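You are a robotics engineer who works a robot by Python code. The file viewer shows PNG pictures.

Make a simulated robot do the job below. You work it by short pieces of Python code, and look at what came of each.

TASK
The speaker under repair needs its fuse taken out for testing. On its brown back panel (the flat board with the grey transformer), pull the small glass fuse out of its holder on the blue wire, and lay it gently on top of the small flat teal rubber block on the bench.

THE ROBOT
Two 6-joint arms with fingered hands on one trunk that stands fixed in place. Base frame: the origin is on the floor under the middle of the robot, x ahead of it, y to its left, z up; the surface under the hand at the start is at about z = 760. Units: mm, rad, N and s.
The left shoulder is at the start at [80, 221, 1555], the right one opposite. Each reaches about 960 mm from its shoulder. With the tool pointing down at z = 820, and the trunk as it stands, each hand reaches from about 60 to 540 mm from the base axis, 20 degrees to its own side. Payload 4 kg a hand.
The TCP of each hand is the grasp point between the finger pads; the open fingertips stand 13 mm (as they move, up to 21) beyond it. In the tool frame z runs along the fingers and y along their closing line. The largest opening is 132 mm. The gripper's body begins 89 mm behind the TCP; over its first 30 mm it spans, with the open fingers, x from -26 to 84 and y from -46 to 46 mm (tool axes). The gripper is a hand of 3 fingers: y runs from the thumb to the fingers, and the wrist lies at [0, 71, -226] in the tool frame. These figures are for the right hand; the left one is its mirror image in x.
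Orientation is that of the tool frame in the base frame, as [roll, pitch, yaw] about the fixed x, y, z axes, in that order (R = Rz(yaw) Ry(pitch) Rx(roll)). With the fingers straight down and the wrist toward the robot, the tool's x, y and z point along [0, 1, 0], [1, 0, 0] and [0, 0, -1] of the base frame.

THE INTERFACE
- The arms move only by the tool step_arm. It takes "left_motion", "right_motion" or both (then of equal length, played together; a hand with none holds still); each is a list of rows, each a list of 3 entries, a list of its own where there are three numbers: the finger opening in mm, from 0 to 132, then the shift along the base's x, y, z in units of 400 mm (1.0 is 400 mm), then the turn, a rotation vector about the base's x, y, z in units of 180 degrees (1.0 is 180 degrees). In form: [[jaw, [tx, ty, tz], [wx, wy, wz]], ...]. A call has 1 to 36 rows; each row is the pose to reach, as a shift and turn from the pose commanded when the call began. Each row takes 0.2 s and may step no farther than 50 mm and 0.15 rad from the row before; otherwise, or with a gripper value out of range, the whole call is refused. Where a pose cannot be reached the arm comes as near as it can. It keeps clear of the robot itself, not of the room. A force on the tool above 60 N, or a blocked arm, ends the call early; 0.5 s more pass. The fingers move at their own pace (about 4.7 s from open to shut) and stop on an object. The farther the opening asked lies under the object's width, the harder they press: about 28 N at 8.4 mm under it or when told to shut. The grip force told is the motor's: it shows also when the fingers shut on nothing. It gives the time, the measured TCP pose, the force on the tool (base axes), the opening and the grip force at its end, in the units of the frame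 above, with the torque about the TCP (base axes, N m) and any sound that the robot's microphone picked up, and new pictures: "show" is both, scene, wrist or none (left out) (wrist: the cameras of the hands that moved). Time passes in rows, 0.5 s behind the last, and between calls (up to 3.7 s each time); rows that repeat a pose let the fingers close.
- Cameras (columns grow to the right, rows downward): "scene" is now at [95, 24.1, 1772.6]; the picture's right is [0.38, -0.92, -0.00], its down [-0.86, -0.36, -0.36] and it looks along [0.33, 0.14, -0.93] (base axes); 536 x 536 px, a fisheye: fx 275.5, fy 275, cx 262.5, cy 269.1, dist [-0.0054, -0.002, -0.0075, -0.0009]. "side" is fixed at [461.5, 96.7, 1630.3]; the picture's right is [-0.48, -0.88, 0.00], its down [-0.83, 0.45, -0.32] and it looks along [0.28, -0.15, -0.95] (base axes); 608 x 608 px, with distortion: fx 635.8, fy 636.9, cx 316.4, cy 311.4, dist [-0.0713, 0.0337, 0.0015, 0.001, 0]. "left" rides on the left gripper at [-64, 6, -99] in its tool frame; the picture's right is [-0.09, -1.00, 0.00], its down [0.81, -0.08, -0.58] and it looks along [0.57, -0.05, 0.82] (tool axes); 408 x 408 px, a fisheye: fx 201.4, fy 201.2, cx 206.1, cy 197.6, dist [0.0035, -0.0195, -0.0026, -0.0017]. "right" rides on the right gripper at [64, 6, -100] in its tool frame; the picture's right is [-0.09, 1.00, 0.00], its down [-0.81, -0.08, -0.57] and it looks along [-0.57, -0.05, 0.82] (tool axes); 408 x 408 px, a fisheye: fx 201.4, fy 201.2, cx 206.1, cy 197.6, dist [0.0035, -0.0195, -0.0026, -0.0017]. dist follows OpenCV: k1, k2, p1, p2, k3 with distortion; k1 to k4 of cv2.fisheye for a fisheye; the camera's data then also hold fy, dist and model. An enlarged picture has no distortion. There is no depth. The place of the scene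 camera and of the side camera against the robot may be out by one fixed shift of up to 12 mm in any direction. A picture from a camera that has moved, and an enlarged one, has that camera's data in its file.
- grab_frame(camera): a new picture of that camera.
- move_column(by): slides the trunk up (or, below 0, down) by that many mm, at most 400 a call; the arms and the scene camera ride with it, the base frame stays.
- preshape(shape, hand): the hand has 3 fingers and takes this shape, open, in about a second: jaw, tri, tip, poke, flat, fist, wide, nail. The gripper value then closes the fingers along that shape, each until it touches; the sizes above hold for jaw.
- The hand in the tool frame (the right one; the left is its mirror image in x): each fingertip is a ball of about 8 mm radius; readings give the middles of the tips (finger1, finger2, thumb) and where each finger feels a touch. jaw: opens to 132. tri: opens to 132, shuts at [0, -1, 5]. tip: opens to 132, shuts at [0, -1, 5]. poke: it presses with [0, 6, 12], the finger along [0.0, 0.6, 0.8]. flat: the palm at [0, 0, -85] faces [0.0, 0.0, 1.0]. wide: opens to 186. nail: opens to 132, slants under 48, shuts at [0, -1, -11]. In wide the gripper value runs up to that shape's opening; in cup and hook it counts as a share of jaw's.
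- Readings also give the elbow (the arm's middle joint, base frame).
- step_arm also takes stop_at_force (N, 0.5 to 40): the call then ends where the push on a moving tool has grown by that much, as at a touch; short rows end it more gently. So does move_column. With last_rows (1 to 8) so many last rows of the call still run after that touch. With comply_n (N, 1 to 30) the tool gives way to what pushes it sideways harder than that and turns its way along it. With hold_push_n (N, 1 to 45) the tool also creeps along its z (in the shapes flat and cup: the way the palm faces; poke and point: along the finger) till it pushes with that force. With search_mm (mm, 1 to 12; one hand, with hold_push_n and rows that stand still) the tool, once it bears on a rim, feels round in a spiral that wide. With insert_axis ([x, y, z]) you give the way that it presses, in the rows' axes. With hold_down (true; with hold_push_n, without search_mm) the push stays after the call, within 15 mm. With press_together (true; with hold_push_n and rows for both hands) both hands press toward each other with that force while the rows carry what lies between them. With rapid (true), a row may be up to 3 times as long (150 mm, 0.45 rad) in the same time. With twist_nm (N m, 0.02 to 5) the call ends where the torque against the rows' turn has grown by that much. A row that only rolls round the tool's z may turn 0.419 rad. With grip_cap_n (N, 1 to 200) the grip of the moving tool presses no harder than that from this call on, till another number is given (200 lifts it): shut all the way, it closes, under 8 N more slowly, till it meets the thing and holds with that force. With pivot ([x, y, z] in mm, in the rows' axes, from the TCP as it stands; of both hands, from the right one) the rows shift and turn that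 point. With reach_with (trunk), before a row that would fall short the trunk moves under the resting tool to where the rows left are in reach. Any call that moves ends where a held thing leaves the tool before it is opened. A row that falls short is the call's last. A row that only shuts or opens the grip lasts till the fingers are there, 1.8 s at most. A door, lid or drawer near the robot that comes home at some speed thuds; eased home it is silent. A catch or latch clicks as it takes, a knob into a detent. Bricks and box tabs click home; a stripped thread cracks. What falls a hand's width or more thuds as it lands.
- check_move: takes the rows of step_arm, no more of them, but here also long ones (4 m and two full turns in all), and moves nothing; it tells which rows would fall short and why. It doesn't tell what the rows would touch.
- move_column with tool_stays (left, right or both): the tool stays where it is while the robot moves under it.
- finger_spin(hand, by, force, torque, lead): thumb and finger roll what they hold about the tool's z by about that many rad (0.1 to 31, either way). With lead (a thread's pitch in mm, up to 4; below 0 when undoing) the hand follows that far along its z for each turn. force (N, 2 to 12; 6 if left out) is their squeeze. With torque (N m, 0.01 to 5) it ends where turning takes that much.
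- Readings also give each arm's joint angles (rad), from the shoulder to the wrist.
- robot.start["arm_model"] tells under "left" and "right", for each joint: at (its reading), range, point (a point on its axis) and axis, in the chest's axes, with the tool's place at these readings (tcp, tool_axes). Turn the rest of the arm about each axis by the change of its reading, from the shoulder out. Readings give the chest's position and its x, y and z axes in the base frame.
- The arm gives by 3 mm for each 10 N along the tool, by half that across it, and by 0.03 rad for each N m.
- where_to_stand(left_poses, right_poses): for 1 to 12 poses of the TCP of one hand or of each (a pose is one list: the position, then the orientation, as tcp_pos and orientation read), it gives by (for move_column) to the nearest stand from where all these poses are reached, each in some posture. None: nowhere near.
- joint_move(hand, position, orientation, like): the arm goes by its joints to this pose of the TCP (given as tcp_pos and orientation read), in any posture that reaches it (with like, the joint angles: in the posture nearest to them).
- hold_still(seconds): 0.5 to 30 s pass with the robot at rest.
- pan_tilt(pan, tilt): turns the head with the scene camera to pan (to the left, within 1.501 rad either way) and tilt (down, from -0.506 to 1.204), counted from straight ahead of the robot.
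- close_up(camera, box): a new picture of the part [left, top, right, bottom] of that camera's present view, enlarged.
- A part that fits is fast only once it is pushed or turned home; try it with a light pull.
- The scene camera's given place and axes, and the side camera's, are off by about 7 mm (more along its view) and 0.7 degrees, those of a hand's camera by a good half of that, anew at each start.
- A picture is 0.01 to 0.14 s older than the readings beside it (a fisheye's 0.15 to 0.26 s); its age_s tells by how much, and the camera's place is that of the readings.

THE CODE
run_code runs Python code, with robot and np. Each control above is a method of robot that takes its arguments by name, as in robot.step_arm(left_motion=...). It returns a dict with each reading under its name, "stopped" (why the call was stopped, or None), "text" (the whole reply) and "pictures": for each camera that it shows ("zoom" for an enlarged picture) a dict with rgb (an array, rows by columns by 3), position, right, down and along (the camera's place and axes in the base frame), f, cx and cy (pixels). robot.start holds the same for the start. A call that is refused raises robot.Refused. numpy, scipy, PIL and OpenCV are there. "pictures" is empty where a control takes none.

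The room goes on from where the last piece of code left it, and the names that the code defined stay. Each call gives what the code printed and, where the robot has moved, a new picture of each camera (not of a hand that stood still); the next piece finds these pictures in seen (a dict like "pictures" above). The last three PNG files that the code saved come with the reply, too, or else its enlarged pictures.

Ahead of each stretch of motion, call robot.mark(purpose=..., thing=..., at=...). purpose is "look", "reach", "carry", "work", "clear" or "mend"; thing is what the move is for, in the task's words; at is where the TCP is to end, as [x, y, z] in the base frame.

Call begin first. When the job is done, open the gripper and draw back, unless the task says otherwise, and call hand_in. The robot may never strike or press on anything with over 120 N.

Request:
begin()

```text
The code runs in /workdir/runs/start0.
time: 0.0
left_tcp_pos: [622.0, 279.0, 960.8]
left_orientation: [-3.14, 0.002, 1.572]
left_contact_force: [0.0, -0.4, -0.3]
left_ft_torque: [-0.01, 0.0, 0.03]
left_opening: 131.8
left_grasp_force: 0.1
left_shape: jaw
left_fingertips: [[-12.2, 73.0, 4.6], [11.7, 74.1, 5.1], [0.0, -75.7, 4.5]]
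left_joint angles: [0.094, 0.778, 0.0, 0.529, -0.066, -2.002, -0.099]
left_elbow: [368.0, 249.6, 1316.2]
right_tcp_pos: [615.8, -288.9, 961.9]
right_orientation: [-3.14, -0.002, 1.571]
right_contact_force: [0.1, 0.0, 0.3]
right_ft_torque: [0.02, 0.0, 0.01]
right_opening: 132.0
right_grasp_force: 0.0
right_shape: jaw
right_fingertips: [[12.5, 74.0, 5.0], [-11.9, 74.7, 5.1], [0.1, -74.7, 4.3]]
right_joint angles: [0.113, 0.75, 0.0, 0.583, -0.08, -2.025, -0.122]
right_elbow: [361.4, -253.0, 1306.9]
trunk travel left (down, up): [-807.0, 33.0]
chest position: [5.1, -0.5, 1554.5]
chest axes: [[1.0, -0.0002, -0.0038], [0.0002, 1.0, 0.0], [0.0038, 0.0, 1.0]]
head pan, tilt: [0.391, 1.201]
at 0 s; pictures: scene, right, left, side
```

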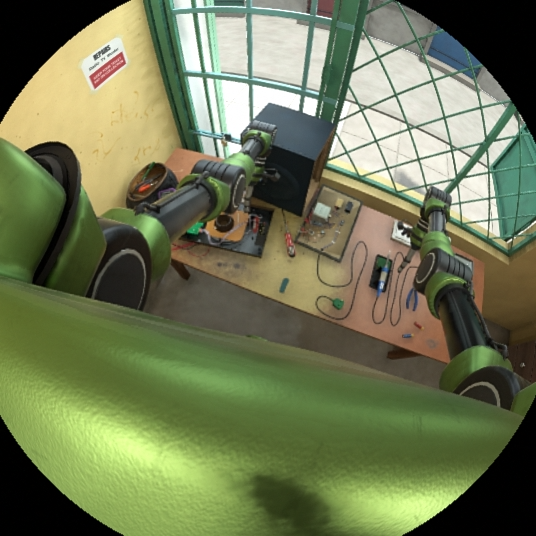

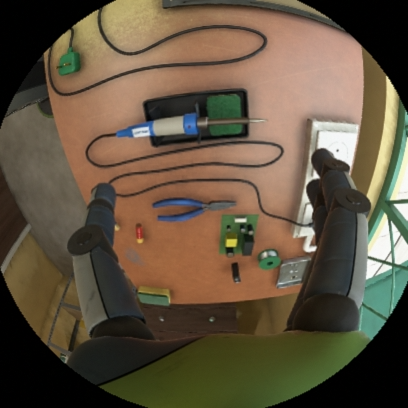

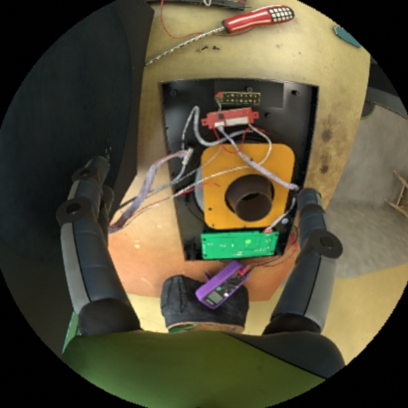

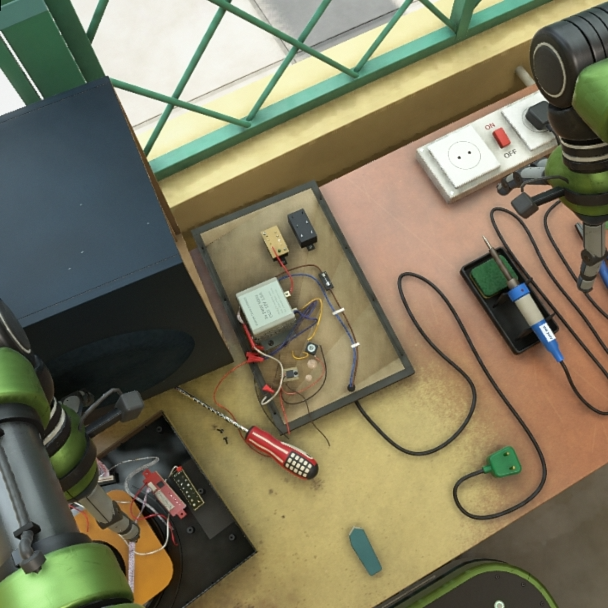

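```python
from PIL import Image
import json
print(robot.start.keys())
def save(r,name,key='zoom'):
    p=r['pictures'][key]; Image.fromarray(np.array(p['rgb']).astype(np.uint8)).save(name); return p
z1=save(robot.close_up(camera='side',box=[200,170,430,400]),'z1.png')
z2=save(robot.close_up(camera='side',box=[285,240,365,320]),'z2.png')
z3=save(robot.close_up(camera='scene',box=[290,180,370,260]),'z3.png')
for z in (z1,z2,z3): print({k:(v if k!='rgb' else v.shape) for k,v in z.items()})
print(robot.start['arm_model'])
```

```text
dict_keys(['stopped', 'text', 'time', 'left_tcp_pos', 'left_orientation', 'left_contact_force', 'left_ft_torque', 'left_opening', 'left_grasp_force', 'left_shape', 'left_fingertips', 'left_joint angles', 'left_elbow', 'right_tcp_pos', 'right_orientation', 'right_contact_force', 'right_ft_torque', 'right_opening', 'right_grasp_force', 'right_shape', 'right_fingertips', 'right_joint angles', 'right_elbow', 'trunk travel left (down, up)', 'chest position', 'chest axes', 'head pan, tilt', 'pictures', 'arm_model'])
{'position': array([ 461.5,   96.7, 1630.3]), 'right': array([-0.4752, -0.8799,  0.    ]), 'down': array([-0.8337,  0.4502, -0.3198]), 'along': array([ 0.2814, -0.152 , -0.9475]), 'f': 1669.8, 'cx': 307.8, 'cy': 374.1, 'age_s': 0.057, 'rgb': (608, 608, 3)}
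{'position': array([ 461.5,   96.7, 1630.3]), 'right': array([-0.4752, -0.8799,  0.    ]), 'down': array([-0.8337,  0.4502, -0.3198]), 'along': array([ 0.2814, -0.152 , -0.9475]), 'f': 4828.3, 'cx': 238.7, 'cy': 542.3, 'age_s': 0.057, 'rgb': (608, 608, 3)}
{'position': array([  95. ,   24.1, 1772.6]), 'right': array([ 0.3814, -0.9244, -0.0015]), 'down': array([-0.8629, -0.3555, -0.3591]), 'along': array([ 0.3315,  0.1382, -0.9333]), 'f': 1632.3, 'cx': -163.5, 'cy': 585.0, 'age_s': 0.19, 'rgb': (536, 536, 3)}
{'left': {'at': [0.09372, 0.77911, 0.0, 0.52936, -0.06615, -2.00119, -0.09983], 'range': [[-1.8675, 1.8675], [-1.15192, 2.16421], [0.0, 0.0], [0.03491, 2.56563], [-2.86234, 2.86234], [-2.00713, 2.00713], [-3.00197, 3.00197]], 'point': [[73.8, 220.9, 104.0], [74.2, 220.9, 0.4], [153.2, 228.3, -79.3], [364.3, 248.0, -238.6], [460.0, 257.0, -303.3], [683.8, 278.0, -362.8], [639.1, 278.0, -416.7]], 'axis': [[-0.0038, 0.0, 1.0], [0.0936, -0.9956, 0.0004], [0.0, 0.0, 0.0], [0.0936, -0.9956, 0.0004], [-0.9625, -0.0904, 0.2558], [0.0766, -0.995, -0.0635], [0.6381, 0.0, 0.77]], 'slides': [False, False, False, False, False, False, False], 'tcp': [614.5, 278.0, -588.8], 'tool_axes': [[0.0001, 1.0, -0.0001], [1.0, -0.0001, 0.0062], [0.0062, -0.0001, -1.0]]}, 'right': {'at': [0.11292, 0.75032, 0.0, 0.58364, -0.08029, -2.02528, -0.122], 'range': [[-1.8675, 1.8675], [-1.15192, 2.16421], [0.0, 0.0], [0.03491, 2.56563], [-2.86234, 2.86234], [-2.00713, 2.00713], [-3.00197, 3.00197]], 'point': [[73.8, -220.8, 104.0], [74.2, -220.8, 0.4], [150.7, -229.4, -81.6], [356.7, -252.7, -246.9], [453.8, -263.7, -309.1], [678.7, -289.2, -362.9], [634.0, -289.2, -416.8]], 'axis': [[0.0038, 0.0, -1.0], [-0.1127, -0.9936, -0.0004], [0.0, 0.0, 0.0], [-0.1127, -0.9936, -0.0004], [0.9668, -0.1096, -0.231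], [-0.0939, -0.9925, 0.0776], [-0.638, 0.0002, -0.77]], 'slides': [False, False, False, False, False, False, False], 'tcp': [609.4, -289.2, -588.9], 'tool_axes': [[0.0003, 1.0, 0.0001], [1.0, -0.0003, 0.0062], [0.0062, 0.0001, -1.0]]}}
at 0 s; pictures: z1.png, z2.png, z3.png
```

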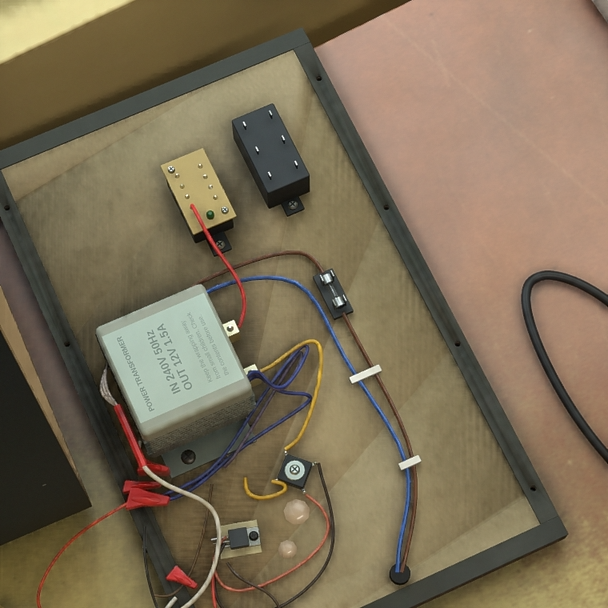

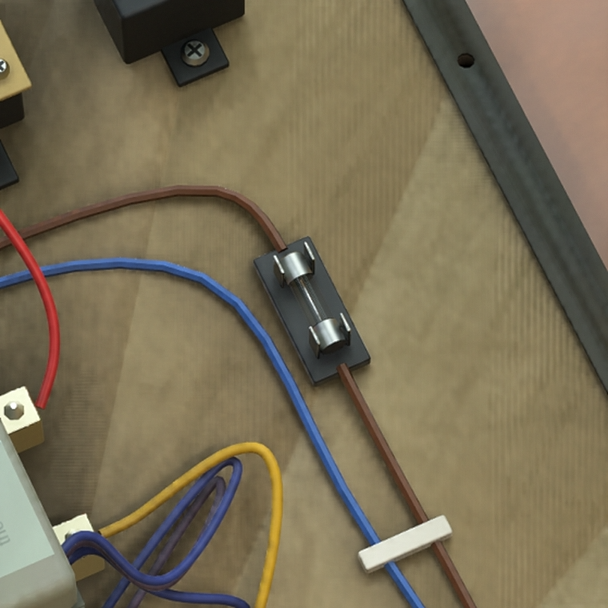

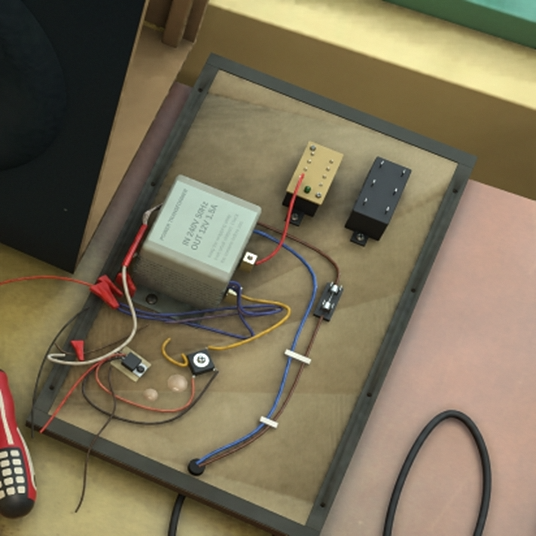

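```python
s1=save(robot.close_up(camera='side',box=[305,259,347,301]),'z1.png')
c1=save(robot.close_up(camera='scene',box=[327,213,351,237]),'z2.png')
s2=save(robot.close_up(camera='side',box=[225,290,345,440]),'z3.png')
for z in (s1,c1,s2): print({k:(v if k!='rgb' else v.shape) for k,v in z.items()})
```

```text
{'position': array([ 461.5,   96.7, 1630.3]), 'right': array([-0.4752, -0.8799,  0.    ]), 'down': array([-0.8337,  0.4502, -0.3198]), 'along': array([ 0.2814, -0.152 , -0.9475]), 'f': 9202.4, 'cx': 165.3, 'cy': 757.7, 'age_s': 0.057, 'rgb': (608, 608, 3)}
{'position': array([  95. ,   24.1, 1772.6]), 'right': array([ 0.3814, -0.9244, -0.0015]), 'down': array([-0.8629, -0.3555, -0.3591]), 'along': array([ 0.3315,  0.1382, -0.9333]), 'f': 1999.5, 'cx': -309.8, 'cy': 601.8, 'age_s': 0.19, 'rgb': (536, 536, 3)}
{'position': array([ 461.5,   96.7, 1630.3]), 'right': array([-0.4752, -0.8799,  0.    ]), 'down': array([-0.8337,  0.4502, -0.3198]), 'along': array([ 0.2814, -0.152 , -0.9475]), 'f': 2572.9, 'cx': 431.8, 'cy': 86.5, 'age_s': 0.057, 'rgb': (608, 608, 3)}
at 0 s; pictures: z1.png, z2.png, z3.png
```

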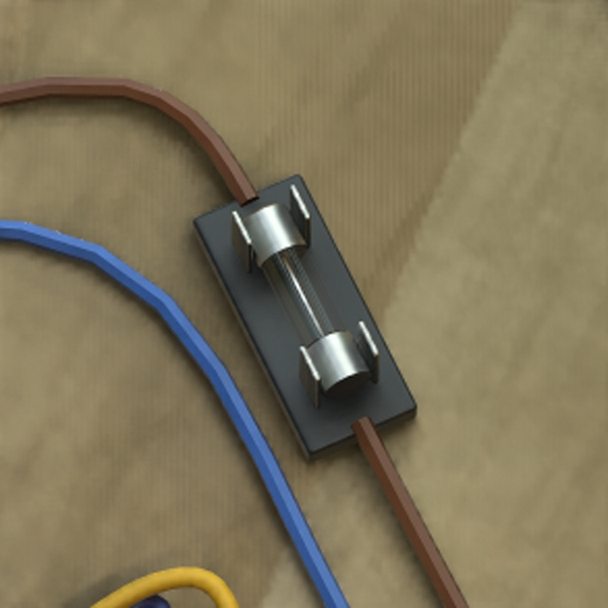

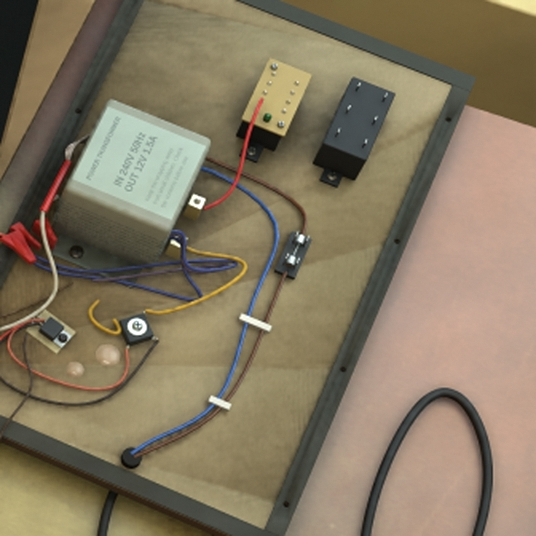

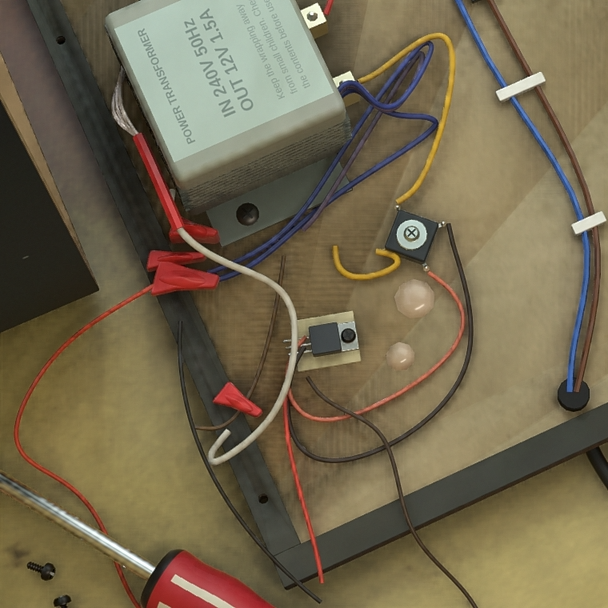

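```python
def ray(p,u,v):
    d=np.array(p['along'])+np.array(p['right'])*(u-p['cx'])/p['f']+np.array(p['down'])*(v-p['cy'])/p['f']
    return np.array(p['position'],float),d/np.linalg.norm(d)
def tri(*rs):
    A=np.zeros((3,3));b=np.zeros(3)
    for o,d in rs:
        M=np.eye(3)-np.outer(d,d);A+=M;b+=M@o
    x=np.linalg.solve(A,b)
    return x,[float(np.linalg.norm(np.cross(x-o,d))) for o,d in rs]
def onz(r,z):
    o,d=r; return o+d*(z-o[2])/d[2]
np.set_printoptions(precision=3,suppress=True)
for n,a,b in [('capfar',(271,232),(299.5,240)),('capnear',(338,360),(291,261))]:
    print(n,tri(ray(s1,*a),ray(c1,*b)))
for n,a,b in [('screw',(292,205),(358,238)),('grommet',(400,576),(196,467)),('tie1',(366,374),(297,357)),('corner',(302,29),(477,156)),('hole',(533,489),(323,502)),('screw2',(171,169),(313,149)),('trafo',(189,457),(152,300))]:
    print(n,tri(ray(z1,*a),ray(z3,*b)))
s3=save(robot.close_up(camera='side',box=[325,510,405,590]),'z1.png')
c3=save(robot.close_up(camera='scene',box=[262,262,306,306]),'z2.png')
for z in (s3,c3): print({k:(v if k!='rgb' else v.shape) for k,v in z.items()})
```

```text
capfar (array([730.093, -59.187, 858.91 ]), [0.034342096682157465, 0.0343420966821078])
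capnear (array([716.569, -58.68 , 858.317]), [0.03774230707523859, 0.03774230707529202])
screw (array([773.737, -62.858, 858.698]), [0.027610127716463713, 0.027610127716423606])
grommet (array([583.903, -18.043, 845.137]), [1.6620472911002269, 1.6620472911001827])
tie1 (array([679.052, -52.749, 851.066]), [0.828189837302944, 0.8281898373028921])
corner (array([ 856.931, -115.089,  867.253]), [2.364026245211653, 2.364026245211621])
hole (array([591.011, -97.184, 844.425]), [0.41416961618144016, 0.4141696161814672])
screw2 (array([808.879, -14.598, 884.177]), [0.2277731654744702, 0.22777316547445103])
trafo (array([681.089,  44.824, 855.524]), [2.116782737118942, 2.1167827371190144])
{'position': array([ 461.5,   96.7, 1630.3]), 'right': array([-0.475, -0.88 ,  0.   ]), 'down': array([-0.834,  0.45 , -0.32 ]), 'along': array([ 0.281, -0.152, -0.948]), 'f': 4712.0, 'cx': -59.6, 'cy': -1477.1, 'age_s': 0.057, 'rgb': (608, 608, 3)}
{'position': array([  95. ,   24.1, 1772.6]), 'right': array([ 0.381, -0.924, -0.002]), 'down': array([-0.863, -0.355, -0.359]), 'along': array([ 0.332,  0.138, -0.933]), 'f': 1999.5, 'cx': 109.4, 'cy': 157.7, 'age_s': 0.19, 'rgb': (536, 536, 3)}
at 0 s; pictures: z1.png, z2.png
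```

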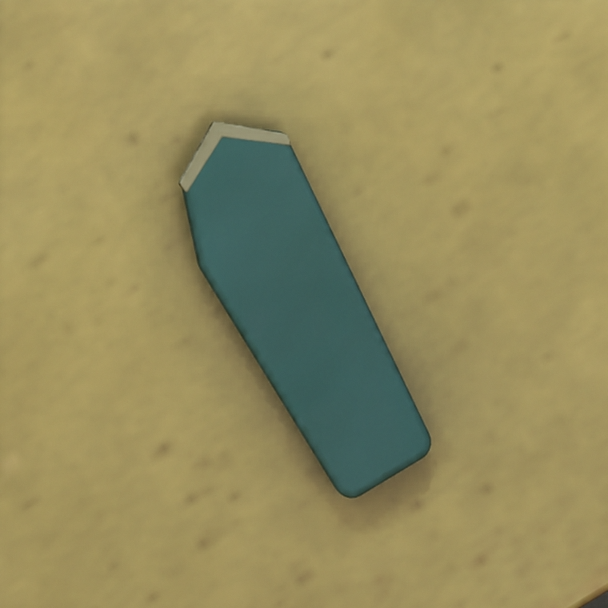

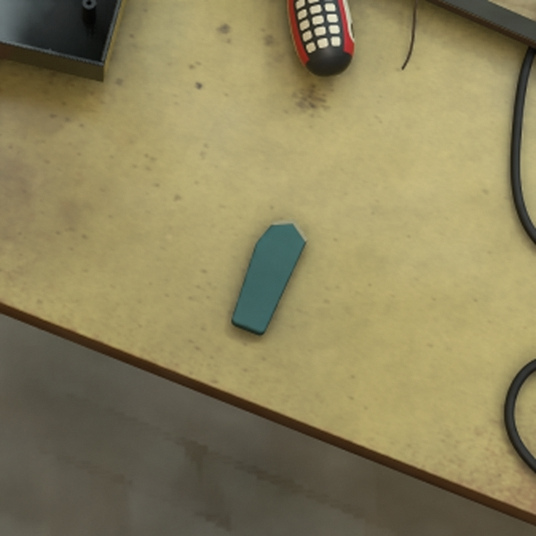

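```python
print(tri(ray(s3,222,136),ray(c3,290,224)),tri(ray(s3,289,146),ray(c3,305,242)),tri(ray(s3,200,268),ray(c3,254,248)))
l1=save(robot.close_up(camera='left',box=[190,0,380,130]),'z1.png')
r1=save(robot.close_up(camera='right',box=[40,0,220,180]),'z2.png')
r2=save(robot.close_up(camera='right',box=[190,0,380,190]),'z3.png')
for z in (l1,r1,r2): print({k:(v if k!='rgb' else v.shape) for k,v in z.items()})
```

```text
(array([435.599,  62.691, 821.401]), [4.736301990810338, 4.736301990810277]) (array([429.286,  53.131, 821.534]), [3.957873431590283, 3.957873431590258]) (array([419.416,  75.399, 813.436]), [4.677602730711874, 4.677602730711869])
{'position': array([ 629.3,  213.2, 1060.2]), 'right': array([-0.996, -0.092, -0.   ]), 'down': array([-0.075,  0.815,  0.575]), 'along': array([-0.053,  0.573, -0.818]), 'f': 179.5, 'cx': 22.9, 'cy': 384.8, 'age_s': 0.247, 'rgb': (408, 408, 3)}
{'position': array([ 623.4, -224.8, 1060.2]), 'right': array([ 0.996, -0.095, -0.001]), 'down': array([-0.077, -0.814,  0.575]), 'along': array([-0.055, -0.573, -0.818]), 'f': 181.0, 'cx': 387.8, 'cy': 387.8, 'age_s': 0.194, 'rgb': (408, 408, 3)}
{'position': array([ 623.4, -224.8, 1060.2]), 'right': array([ 0.996, -0.095, -0.001]), 'down': array([-0.077, -0.814,  0.575]), 'along': array([-0.055, -0.573, -0.818]), 'f': 179.5, 'cx': 22.9, 'cy': 384.8, 'age_s': 0.194, 'rgb': (408, 408, 3)}
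at 0 s; pictures: z1.png, z2.png, z3.png
```

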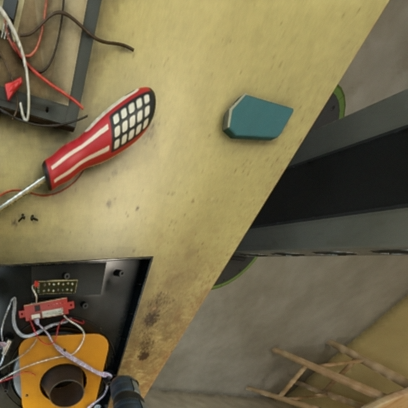

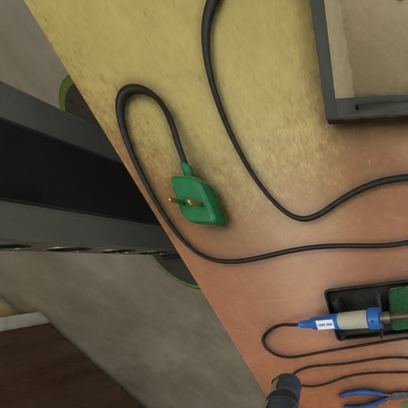

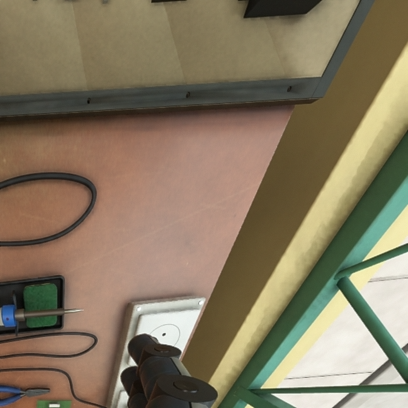

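```python
s4=save(robot.close_up(camera='side',box=[380,90,608,390]),'z1.png')
s5=save(robot.close_up(camera='side',box=[190,350,550,608]),'z2.png')
c4=save(robot.close_up(camera='scene',box=[265,205,405,335]),'z3.png')
for z in (s4,s5,c4): print({k:(v if k!='rgb' else v.shape) for k,v in z.items()})
```

```text
{'position': array([ 461.5,   96.7, 1630.3]), 'right': array([-0.475, -0.88 ,  0.   ]), 'down': array([-0.834,  0.45 , -0.32 ]), 'along': array([ 0.281, -0.152, -0.948]), 'f': 1266.2, 'cx': -42.2, 'cy': 450.0, 'age_s': 0.057, 'rgb': (608, 608, 3)}
{'position': array([ 461.5,   96.7, 1630.3]), 'right': array([-0.475, -0.88 ,  0.   ]), 'down': array([-0.834,  0.45 , -0.32 ]), 'along': array([ 0.281, -0.152, -0.948]), 'f': 1054.9, 'cx': 213.1, 'cy': 66.3, 'age_s': 0.057, 'rgb': (608, 608, 3)}
{'position': array([  95. ,   24.1, 1772.6]), 'right': array([ 0.381, -0.924, -0.002]), 'down': array([-0.863, -0.355, -0.359]), 'along': array([ 0.332,  0.138, -0.933]), 'f': 933.1, 'cx': -8.7, 'cy': 264.0, 'age_s': 0.19, 'rgb': (536, 536, 3)}
at 0 s; pictures: z1.png, z2.png, z3.png
```

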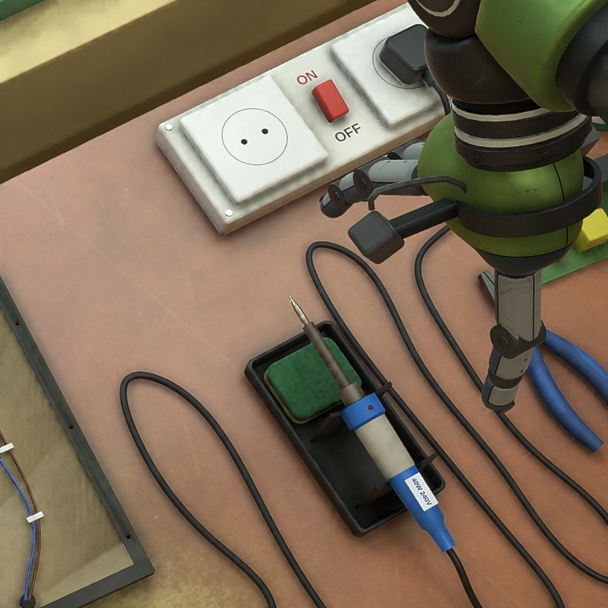

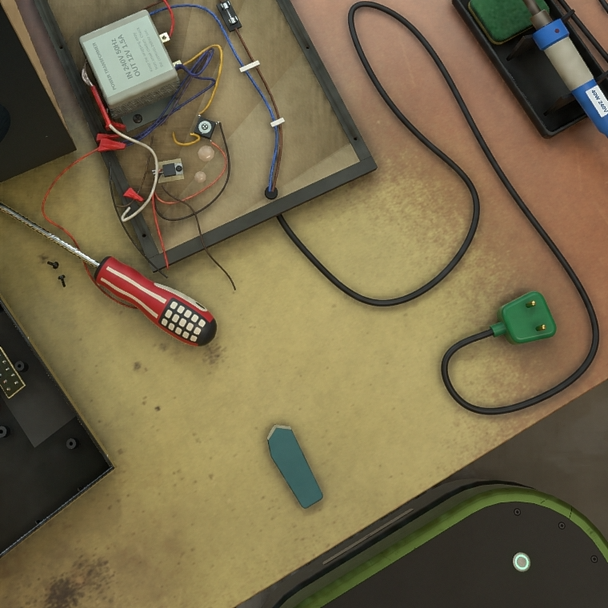

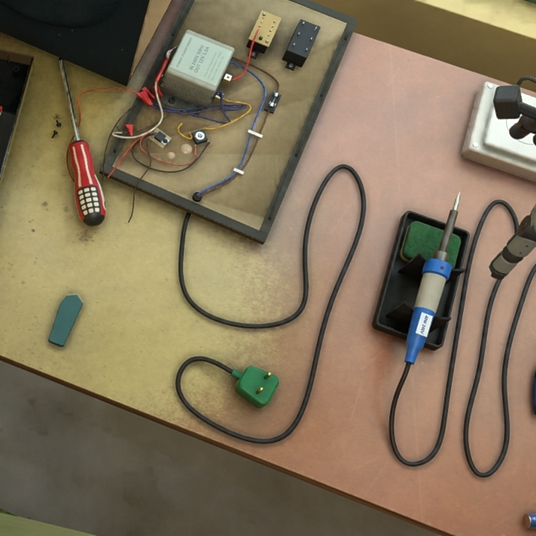

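```python
from scipy.optimize import least_squares
from scipy.spatial.transform import Rotation as Rot
for p in (z1,z2,s1,s2,s3,s4,s5): p['cam']='side'
for p in (z3,c1,c3,c4): p['cam']='scene'
l1['cam']='left'; r1['cam']='right'; r2['cam']='right'
obs={
'capfar':[(s1,271,232),(c1,299.5,240)],
'capnear':[(s1,338,360),(c1,291,261)],
'screw':[(z1,292,205),(z3,358,238)],
'grommet':[(z1,400,576),(z3,196,467)],
'tie1':[(z1,366,374),(z3,297,357)],
'screw2':[(z1,171,169),(z3,313,149)],
'trafo':[(z1,189,457),(z3,152,300)],
'h1':[(z1,533,489),(z3,323,502),(r1,357,107)],
'h2':[(z1,458,343),(z3,370,391),(r2,89,101)],
'h3':[(z1,386,208),(z3,415,286),(r2,189,95)],
'h4':[(z1,319,77),(z3,456,189),(r2,290,89)],
'iron':[(s4,290,296),(c4,459,191),(r2,83,310)],
'sock':[(s4,244,141),(r2,164,335)],
'wire':[(s5,235,289),(c4,129,222),(l1,133,49)],
'sc1':[(s5,52,264),(c4,58,123),(l1,22,216)],
'sc2':[(s5,62,279),(c4,55,134),(l1,34,217)],
'btip':[(s3,222,136),(c3,290,224),(l1,230,110)],
'bR':[(s3,289,146),(c3,305,242),(l1,245,95)],
'fp':[(s5,114,467),(l1,153,256),(c3,104,66)],
}
cams=['side','scene','left','right']
sig={'side':(7,0.012),'scene':(7,0.012),'left':(3,0.006),'right':(3,0.006)}
def corr(p,c):
    R=np.array([p['right'],p['down'],p['along']]).T
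    R2=R@Rot.from_rotvec(c[3:]).as_matrix()
    q=dict(p); q['position']=np.array(p['position'])+R@c[:3]; q['right'],q['down'],q['along']=R2.T
    return q
def proj(p,X):
    d=np.array(X)-p['position']; z=d@p['along']
    return np.array([p['cx']+p['f']*(d@p['right'])/z,p['cy']+p['f']*(d@p['down'])/z])
def BA(obs,extra=None):
    names=list(obs)
    X0=np.array([tri(*[ray(*o) for o in obs[n]])[0] for n in names])
    def res(x):
        C={c:x[6*i:6*i+6] for i,c in enumerate(cams)}
        X=x[24:].reshape(-1,3); r=[]
        for c in cams: r+=list(C[c][:3]/sig[c][0])+list(C[c][3:]/sig[c][1])
        for n,P in zip(names,X):
            for p,u,v in obs[n]:
                r+=list((proj(corr(p,C[p['cam']]),P)-[u,v])/max(1.0,p['f']/2500))
        if extra: r+=list(extra(C,dict(zip(names,X))))
        return np.array(r)
    s=least_squares(res,np.r_[np.zeros(24),X0.ravel()],loss='soft_l1',x_scale='jac')
    C={c:s.x[6*i:6*i+6] for i,c in enumerate(cams)}
    X=dict(zip(names,s.x[24:].reshape(-1,3)))
    cov=np.linalg.inv(s.jac.T@s.jac); sd=np.sqrt(np.diag(cov))[24:].reshape(-1,3)
    for c in cams: print(c,C[c])
    for n,e in zip(names,sd): print(n,X[n].round(1),e.round(1),[tuple((proj(corr(p,C[p['cam']]),X[n])-[u,v]).round(1).tolist()) for p,u,v in obs[n]])
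    return C,X
C,X=BA(obs)
```

```text
side [-8.37   1.41  -6.805 -0.002 -0.003  0.007]
scene [-1.438 11.343  3.323 -0.008 -0.005  0.001]
left [-1.358 -1.08  -1.389  0.003  0.004 -0.006]
right [-0.564 -0.461  0.057  0.002 -0.004  0.   ]
capfar [763.4 -65.8 770.4] [3.4 2.8 5. ] [(-0.4, 0.5), (0.2, -0.0)]
capnear [747.7 -65.  771.2] [3.3 2.8 4.9] [(0.2, -0.2), (-0.1, 0.0)]
screw [814.1 -70.8 765.2] [4.1 3.  5.9] [(-0.5, 0.6), (1.2, -0.0)]
grommet [598.1 -18.8 769. ] [2.9 2.7 4.7] [(0.3, -0.3), (-0.5, -0.0)]
tie1 [704.9 -57.9 767.1] [3.2 2.8 5. ] [(-0.3, 0.3), (0.6, -0.0)]
screw2 [858.4 -18.3 784.9] [4.3 3.  6.1] [(-0.0, 0.0), (0.0, -0.0)]
trafo [709.7  48.9 767. ] [3.2 2.8 5.2] [(-0.1, 0.1), (0.1, 0.0)]
h1 [ 604.6 -104.1  770.9] [2.8 2.8 4. ] [(0.3, -0.4), (-0.7, -0.0), (-0.1, 0.0)]
h2 [ 695.  -110.5  771.9] [3.  2.8 4.2] [(0.2, -0.2), (-0.2, 0.5), (0.4, -0.1)]
h3 [ 785.3 -116.2  772.1] [3.5 2.9 4.5] [(0.3, -2.0), (-1.2, 0.7), (-0.1, -0.2)]
h4 [ 874.9 -122.3  772.3] [4.1 3.  4.8] [(0.3, 0.3), (-0.2, -1.0), (-0.0, 0.2)]
iron [ 694.6 -286.8  811.5] [3.5 3.7 5.8] [(-0.3, 0.3), (0.2, -0.4), (-0.3, 0.6)]
sock [ 827.1 -338.9  790.2] [5.6 5.1 8.1] [(0.2, -0.2), (-0.2, -0.7)]
wire [546.2  44.4 749.5] [2.9 2.9 4.5] [(0.2, -0.2), (-0.4, 0.0), (0.0, -0.0)]
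sc1 [636.3 167.9 754.5] [3.1 3.  6. ] [(0.4, -0.0), (0.5, -0.3), (0.1, 0.7)]
sc2 [621.6 166.5 752.2] [3.  3.  5.8] [(0.1, 0.2), (0.2, -0.2), (-0.2, 0.1)]
btip [435.8  68.9 754.8] [3.  2.9 4.4] [(-0.8, 0.4), (2.1, 0.2), (0.3, 0.3)]
bR [428.7  59.2 755.1] [3.  2.9 4.4] [(-0.2, -0.2), (-0.5, 0.2), (-0.1, -0.5)]
fp [470.6 191.5 785.1] [3.  3.1 4.4] [(0.0, 0.4), (-0.3, -0.7), (-0.1, -0.2)]
at 0 s; pictures: none, as the robot has not moved
```

```python
a=save(robot.close_up(camera='side',box=[480,150,608,310]),'z1.png')
b=save(robot.close_up(camera='right',box=[280,130,390,260]),'z2.png')
c=save(robot.close_up(camera='right',box=[55,165,155,285]),'z3.png')
import math
for yaw in (0,math.pi,math.pi/2):
    for h in ('right','left'):
        try:
            r=robot.where_to_stand(**{h+'_poses':[[755,-65,775,math.pi,0,yaw-0.066],[755,-65,870,math.pi,0,yaw-0.066],[405,70,765,math.pi,0,yaw],[405,70,860,math.pi,0,yaw]]})
            print(h,yaw,r['text'])
        except robot.Refused as e: print(h,yaw,e)
```

```text
right 0 by: None
left 0 by: None
right 3.141592653589793 by: None
left 3.141592653589793 by: None
right 1.5707963267948966 by: None
left 1.5707963267948966 by: None
at 0 s; pictures: scene, side, z1.png, z2.png, z3.png
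```

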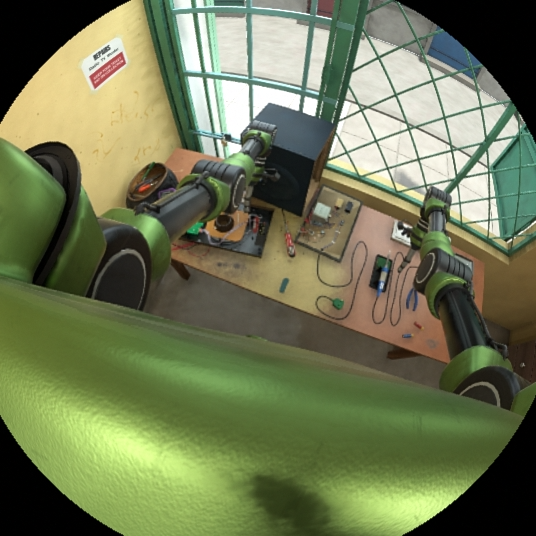

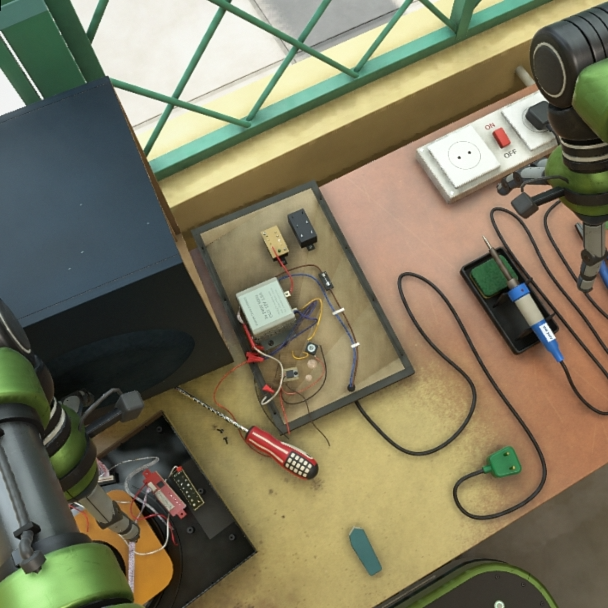

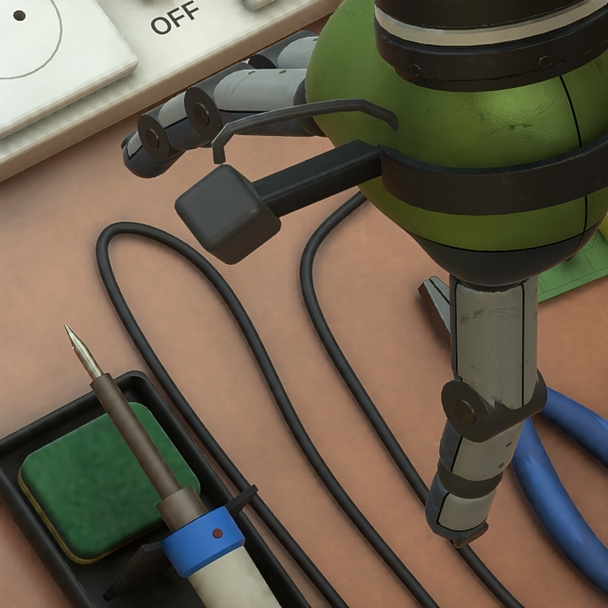

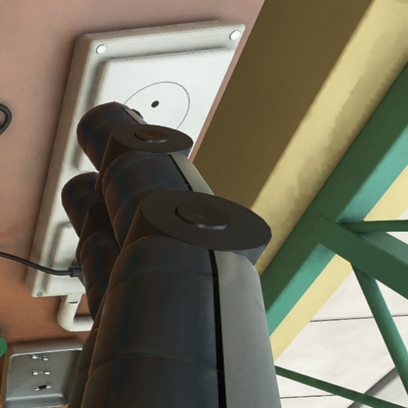

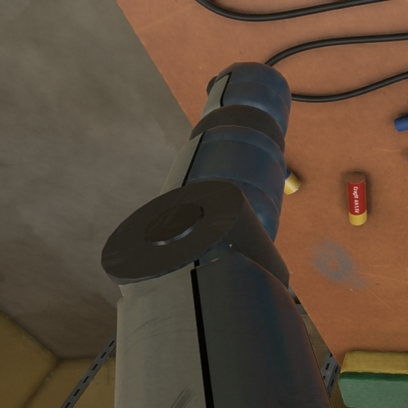

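```python
pi=math.pi
for h in ('right','left'):
  for yaw in (0,pi,pi/2):
    out=[]
    for P in ([755,-65,775,pi,0,yaw-0.066],[755,-65,850,pi,0,yaw-0.066],[405,70,765,pi,0,yaw],[405,70,840,pi,0,yaw]):
        r=robot.where_to_stand(**{h+'_poses':[P]})
        out.append(r['text'])
    print(h,round(yaw,2),out)
```

```text
right 0 ['by: -500.0', 'by: -400.0', 'by: -200.0', 'by: -100.0']
right 3.14 ['by: None', 'by: None', 'by: -100.0', 'by: None']
right 1.57 ['by: None', 'by: None', 'by: -100.0', 'by: None']
left 0 ['by: None', 'by: None', 'by: -100.0', 'by: -100.0']
left 3.14 ['by: None', 'by: None', 'by: -100.0', 'by: -100.0']
left 1.57 ['by: None', 'by: None', 'by: None', 'by: 0.0']
at 0 s; pictures: scene, side
```

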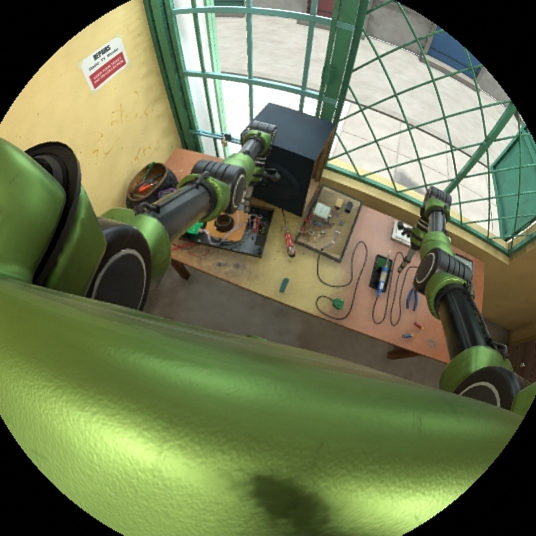

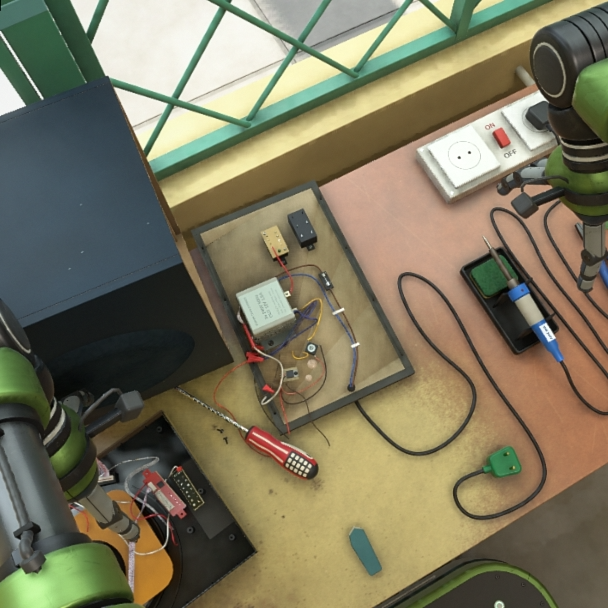

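```python
AM=robot.start['arm_model']
ch0=np.array(robot.start['chest position']); chA=np.array(robot.start['chest axes']).T
def fk(h,q,dz=0):
    m=AM[h]; R=np.eye(3); t=np.zeros(3); pts=[]
    for i in range(7):
        p=np.array(m['point'][i]); a=np.array(m['axis'][i])
        pts.append(R@p+t)
        if np.linalg.norm(a)>0.5:
            Ri=Rot.from_rotvec(a/np.linalg.norm(a)*(q[i]-m['at'][i])).as_matrix()
            t=R@(p-Ri@p)+t; R=R@Ri
    P=R@np.array(m['tcp'])+t; T=R@np.array(m['tool_axes']).T
    o=ch0+[0,0,dz]
    return chA@P+o, chA@T, np.array([chA@p+o for p in pts])
def ik(h,P,T,dz,q0):
    rg=np.array(AM[h]['range']); idx=[0,1,3,4,5,6]
    def f(x):
        q=np.zeros(7); q[idx]=x
        p,t,_=fk(h,q,dz)
        return np.r_[p-P,200*Rot.from_matrix(t@T.T).as_rotvec()]
    x0=np.clip(np.array(q0)[idx],rg[idx,0]+1e-4,rg[idx,1]-1e-4)
    s=least_squares(f,x0,bounds=(rg[idx,0],rg[idx,1]))
    q=np.zeros(7); q[idx]=s.x
    return q,np.linalg.norm(s.fun)
def Rt(yaw,lean): # lean: fingers point forward along tool x
    return (Rot.from_euler('z',yaw)*Rot.from_euler('y',-lean)*Rot.from_euler('x',pi)).as_matrix()
qR=np.array(robot.start['right_joint angles']); qL=np.array(robot.start['left_joint angles'])
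print(fk('right',qR)[:2])
for dz in (-200,-250,-300,-350,-400,-450,-500):
    for lean in (0,0.2,0.35,0.5):
        q,e=ik('right',np.array([755,-65,773]),Rt(-0.066,lean),dz,qR)
        q2,e2=ik('right',np.array([405,70,765]),Rt(0,lean),dz,q)
        print(dz,lean,q.round(2),round(e,1),'|',q2.round(2),round(e2,1))
    q,e=ik('left',np.array([622,279,961]),Rt(pi/2,0),dz,qL); print('  left',q.round(2),round(e,1),fk('left',q,dz)[2][3])
S=robot.start['pictures']
sa=save(robot.close_up(camera='side',box=[0,50,400,450]),'z1.png'); sa['cam']='side'
ca=save(robot.close_up(camera='scene',box=[180,90,360,270]),'z2.png'); ca['cam']='scene'
```

```text
(array([ 611.863, -289.758,  962.928]), array([[ 0.001,  1.   ,  0.002],
       [ 1.   , -0.001,  0.   ],
       [ 0.   ,  0.002, -1.   ]]))
-200 0 [-0.13  0.97  0.    0.21  0.78 -1.05  1.41] 31.0 | [-0.54  0.91  0.    0.03  0.77 -1.21  1.75] 130.5
-200 0.2 [-0.14  0.95  0.    0.21  0.81 -0.96  1.29] 5.4 | [-0.61  0.91  0.    0.03  0.65 -1.08  1.8 ] 157.3
-200 0.35 [-0.15  0.72  0.    0.63  0.75 -0.99  1.35] 0.0 | [-0.73 -0.13  0.    1.81  0.37 -1.    2.08] 0.0
-200 0.5 [-0.16  0.59  0.    0.82  0.75 -0.92  1.3 ] 0.0 | [-0.79 -0.19  0.    1.82  0.26 -0.83  2.08] 0.0
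  left [ 0.1   1.25  0.    0.03 -0.07 -2.01 -0.13] 77.5 [ 445.44   257.175 1273.149]
-250 0 [-0.13  1.04  0.    0.21  0.75 -1.15  1.48] 15.0 | [-0.55  0.98  0.    0.03  0.72 -1.33  1.85] 149.2
-250 0.2 [-0.14  0.81  0.    0.64  0.7  -1.19  1.52] 0.0 | [-0.67 -0.05  0.    1.9   0.44 -1.28  2.16] 0.0
-250 0.35 [-0.15  0.66  0.    0.88  0.68 -1.14  1.5 ] 0.0 | [-0.73 -0.12  0.    1.95  0.34 -1.13  2.13] 0.0
-250 0.5 [-0.16  0.55  0.    1.03  0.67 -1.05  1.43] 0.0 | [-0.79 -0.19  0.    1.97  0.23 -0.98  2.13] 0.0
  left [ 0.1   1.31  0.    0.03 -0.08 -2.01 -0.15] 105.4 [ 449.434  258.714 1244.775]
-300 0 [-0.13  1.11  0.    0.21  0.73 -1.25  1.55] 1.6 | [-0.56  1.06  0.    0.03  0.69 -1.44  1.94] 165.7
-300 0.2 [-0.14  0.77  0.    0.85  0.66 -1.33  1.64] 0.0 | [-0.67 -0.02  0.    2.02  0.43 -1.41  2.22] 0.0
-300 0.35 [-0.15  0.65  0.    1.05  0.64 -1.27  1.6 ] 0.0 | [-0.73 -0.09  0.    2.07  0.33 -1.28  2.19] 0.0
-300 0.5 [-0.16  0.55  0.    1.19  0.63 -1.17  1.53] 0.0 | [-0.79 -0.16  0.    2.09  0.21 -1.12  2.17] 0.0
  left [ 0.11  1.37  0.    0.03 -0.09 -2.01 -0.18] 131.7 [ 452.323  260.248 1218.368]
-350 0 [-0.13  0.99  0.    0.6   0.69 -1.46  1.73] 0.0 | [-0.6   0.13  0.    2.01  0.57 -1.68  2.37] 0.0
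-350 0.2 [-0.14  0.78  0.    0.99  0.65 -1.44  1.73] 0.0 | [-0.67  0.03  0.    2.12  0.42 -1.55  2.29] 0.0
-350 0.35 [-0.15  0.66  0.    1.17  0.62 -1.38  1.68] 0.0 | [-0.73 -0.04  0.    2.17  0.31 -1.42  2.24] 0.0
-350 0.5 [-0.16  0.56  0.    1.3   0.6  -1.28  1.62] 0.0 | [-0.79 -0.12  0.    2.2   0.2  -1.27  2.2 ] 0.0
  left [ 0.11  1.44  0.    0.03 -0.1  -2.01 -0.21] 155.8 [ 453.767  261.724 1193.887]
-400 0 [-0.13  0.98  0.    0.76  0.68 -1.58  1.83] 0.0 | [-0.6   0.2   0.    2.09  0.58 -1.8   2.45] 0.0
-400 0.2 [-0.14  0.8   0.    1.09  0.64 -1.54  1.8 ] 0.0 | [-0.67  0.11  0.    2.2   0.43 -1.69  2.35] 0.0
-400 0.35 [-0.15  0.7   0.    1.26  0.61 -1.48  1.75] 0.0 | [-0.73  0.03  0.    2.26  0.31 -1.57  2.29] 0.0
-400 0.5 [-0.16  0.6   0.    1.39  0.58 -1.38  1.69] 0.0 | [-0.79 -0.05  0.    2.3   0.19 -1.43  2.23] 0.0
  left [ 0.11  1.51  0.    0.03 -0.11 -2.01 -0.25] 177.2 [ 453.404  263.063 1171.189]
-450 0 [-0.13  1.01  0.    0.85  0.69 -1.67  1.9 ] 0.0 | [-0.6   0.29  0.    2.15  0.6  -1.93  2.53] 0.0
-450 0.2 [-0.14  0.85  0.    1.16  0.64 -1.63  1.87] 0.0 | [-0.67  0.2   0.    2.26  0.44 -1.83  2.42] 0.0
-450 0.35 [-0.15  0.75  0.    1.32  0.61 -1.57  1.82] 0.0 | [-0.73  0.13  0.    2.32  0.32 -1.73  2.34] 0.0
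-450 0.5 [-0.16  0.65  0.    1.46  0.58 -1.48  1.75] 0.0 | [-0.79  0.05  0.    2.37  0.19 -1.6   2.27] 0.0
  left [ 0.12  1.59  0.    0.03 -0.13 -2.01 -0.3 ] 195.8 [ 450.883  264.145 1150.012]
-500 0 [-0.13  1.06  0.    0.9   0.7  -1.75  1.97] 0.0 | [-0.59  0.37  0.    2.19  0.64 -2.01  2.61] 6.8
-500 0.2 [-0.14  0.91  0.    1.2   0.65 -1.71  1.93] 0.0 | [-0.67  0.31  0.    2.3   0.46 -1.97  2.49] 0.0
-500 0.35 [-0.15  0.81  0.    1.36  0.61 -1.65  1.88] 0.0 | [-0.73  0.25  0.    2.37  0.33 -1.89  2.39] 0.0
-500 0.5 [-0.16  0.71  0.    1.5   0.57 -1.57  1.81] 0.0 | [-0.79  0.16  0.    2.43  0.2  -1.77  2.3 ] 0.0
  left [ 0.12  1.67  0.    0.03 -0.16 -2.01 -0.36] 211.2 [ 445.91   264.781 1129.954]
at 0 s; pictures: z1.png, z2.png
```

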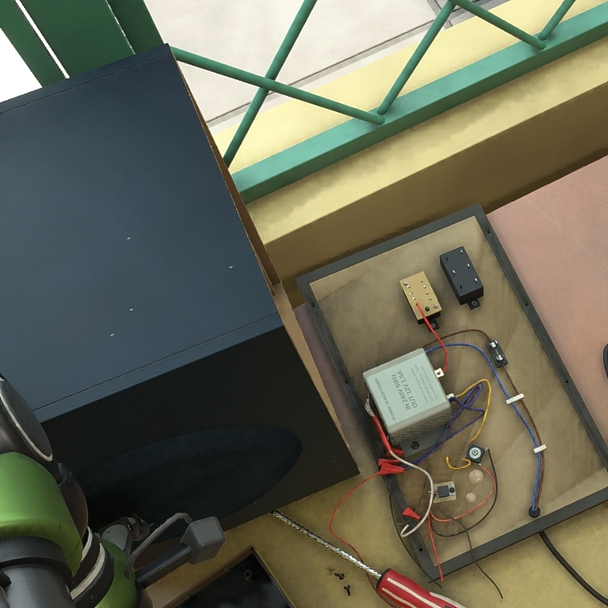

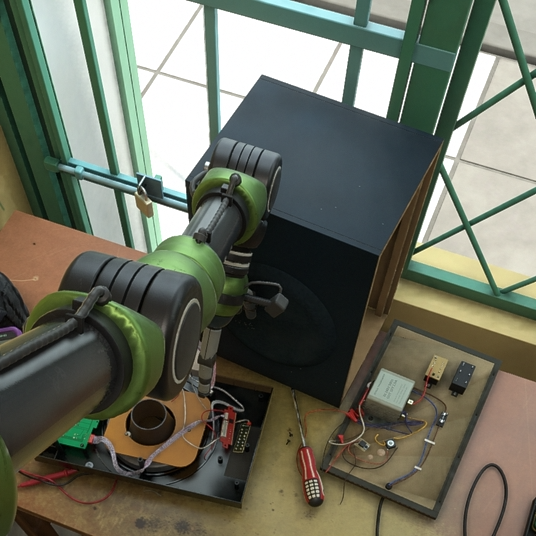

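```python
def cr(p,u,v): return ray(corr(p,C[p['cam']]),u,v)
print('box top near',tri(cr(sa,283,323),cr(ca,380,255)))
print('box top far',tri(cr(sa,167,43),cr(ca,443,139)))
print('box bot near',tri(cr(sa,359,474),cr(ca,340,408)))
ztop=tri(cr(sa,283,323),cr(ca,380,255))[0][2]
print('box top far left',onz(cr(ca,263,75),ztop),'near left',onz(cr(ca,186,180),ztop))
print('trafo top',tri(cr(z1,203,285),cr(z3,260,208)),tri(cr(z1,247,385),cr(z3,228,280)))
print('black top',tri(cr(z1,309,176),cr(z3,386,224)),tri(cr(z1,267,192),cr(z3,353,213)))
print('holder corners',tri(cr(s1,300,174),cr(c1,311,237)),tri(cr(s1,416,405),cr(c1,295,276)),tri(cr(s1,309,451),cr(c1,276,269)))
a=save(robot.close_up(camera='side',box=[565,260,608,303]),'z1.png')
b=save(robot.close_up(camera='side',box=[488,165,531,208]),'z2.png')
c=save(robot.close_up(camera='side',box=[95,500,155,560]),'z3.png')
print(a['f'],b['f'],c['f'])
```

```text
box top near (array([ 716.07 ,  104.66 , 1117.352]), [1.6156066593796612, 1.6156066593796428])
box top far (array([ 937.642,   87.952, 1117.131]), [1.0975634093049558, 1.0975634093049529])
box bot near (array([712.556, 107.074, 761.496]), [1.584100133227589, 1.584100133227603])
box top far left [ 963.653  359.37  1117.352] near left [ 740.196  379.019 1117.352]
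trafo top (array([776.904,   2.175, 813.026]), [0.3659369151681828, 0.36593691516820015]) (array([718.981,   6.066, 806.07 ]), [0.6939791932920244, 0.6939791932920224])
black top (array([816.254, -83.256, 787.16 ]), [0.3300789602333679, 0.33007896023343397]) (array([822.849, -60.056, 778.122]), [0.08111177724571224, 0.08111177724561934])
holder corners (array([767.189, -71.278, 771.132]), [0.11199420429736867, 0.11199420429741976]) (array([740.278, -69.938, 769.632]), [0.13844134310610084, 0.13844134310610134]) (array([741.92 , -58.719, 767.438]), [0.33490071080639006, 0.3349007108062944])
8687.2 8737.8 6206.9
at 0 s; pictures: z1.png, z2.png, z3.png
```

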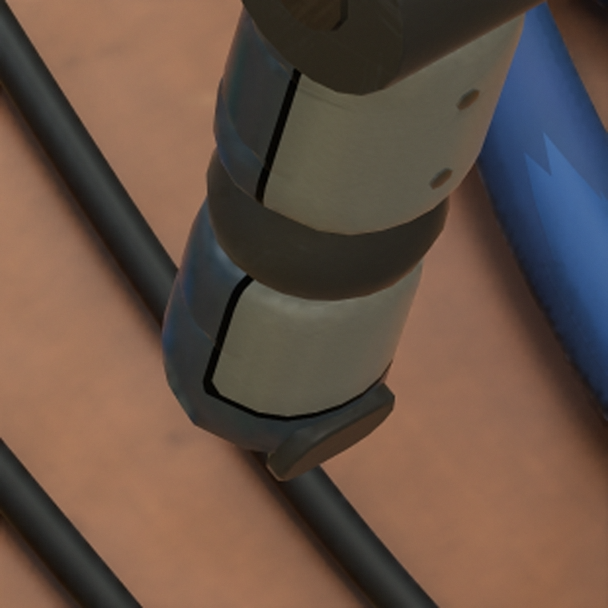

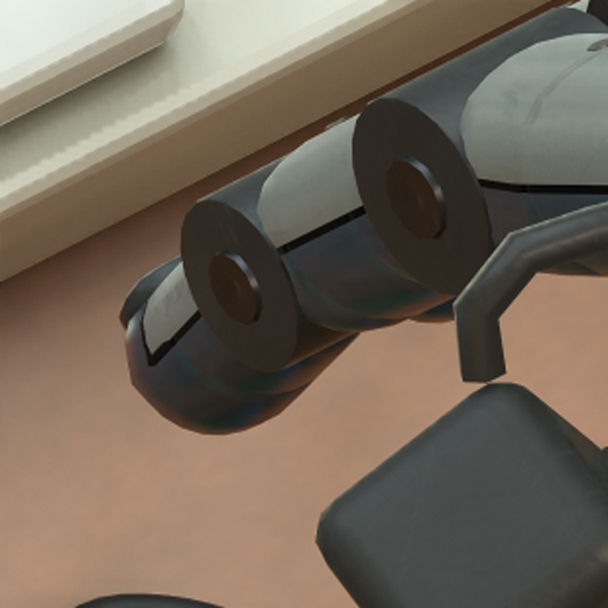

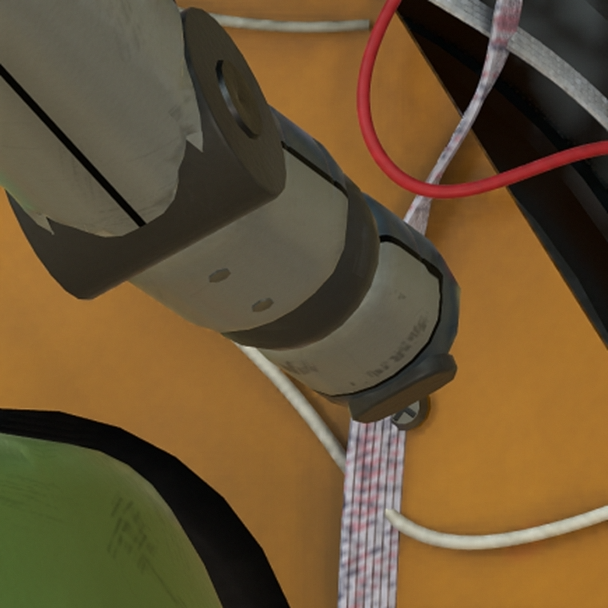

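```python
robot.mark(purpose='reach',thing='small glass fuse',at=[755,-65,777])
r=robot.preshape(shape='tip',hand='right')
print(r['text'])
```

```text
time: 0.9
left_tcp_pos: [622.2, 279.3, 961.0]
left_orientation: [-3.138, 0.002, 1.572]
left_contact_force: [0.7, 0.3, 0.8]
left_ft_torque: [0.06, -0.02, -0.02]
left_opening: 131.8
left_grasp_force: 0.0
left_shape: jaw
left_fingertips: [[-12.2, 73.0, 4.6], [11.7, 74.1, 5.1], [0.0, -75.7, 4.5]]
left_joint angles: [0.094, 0.784, 0.0, 0.52, -0.066, -1.998, -0.099]
left_elbow: [371.6, 246.6, 1317.3]
right_tcp_pos: [615.9, -288.6, 961.9]
right_orientation: [-3.138, -0.002, 1.571]
right_contact_force: [-0.7, 0.7, -0.7]
right_ft_torque: [-0.02, 0.03, 0.03]
right_opening: 132.0
right_grasp_force: 0.0
right_shape: tip
right_fingertips: [[12.5, 74.0, 5.0], [-11.9, 74.7, 5.1], [0.1, -74.7, 4.3]]
right_joint angles: [0.113, 0.754, 0.0, 0.576, -0.08, -2.023, -0.122]
right_elbow: [361.3, -253.6, 1306.7]
trunk travel left (down, up): [-807.0, 33.0]
chest position: [5.1, -0.5, 1554.5]
chest axes: [[1.0, 0.0, -0.0037], [0.0, 1.0, 0.0], [0.0037, 0.0, 1.0]]
head pan, tilt: [0.391, 1.201]
at 1 s; pictures: scene, side
```

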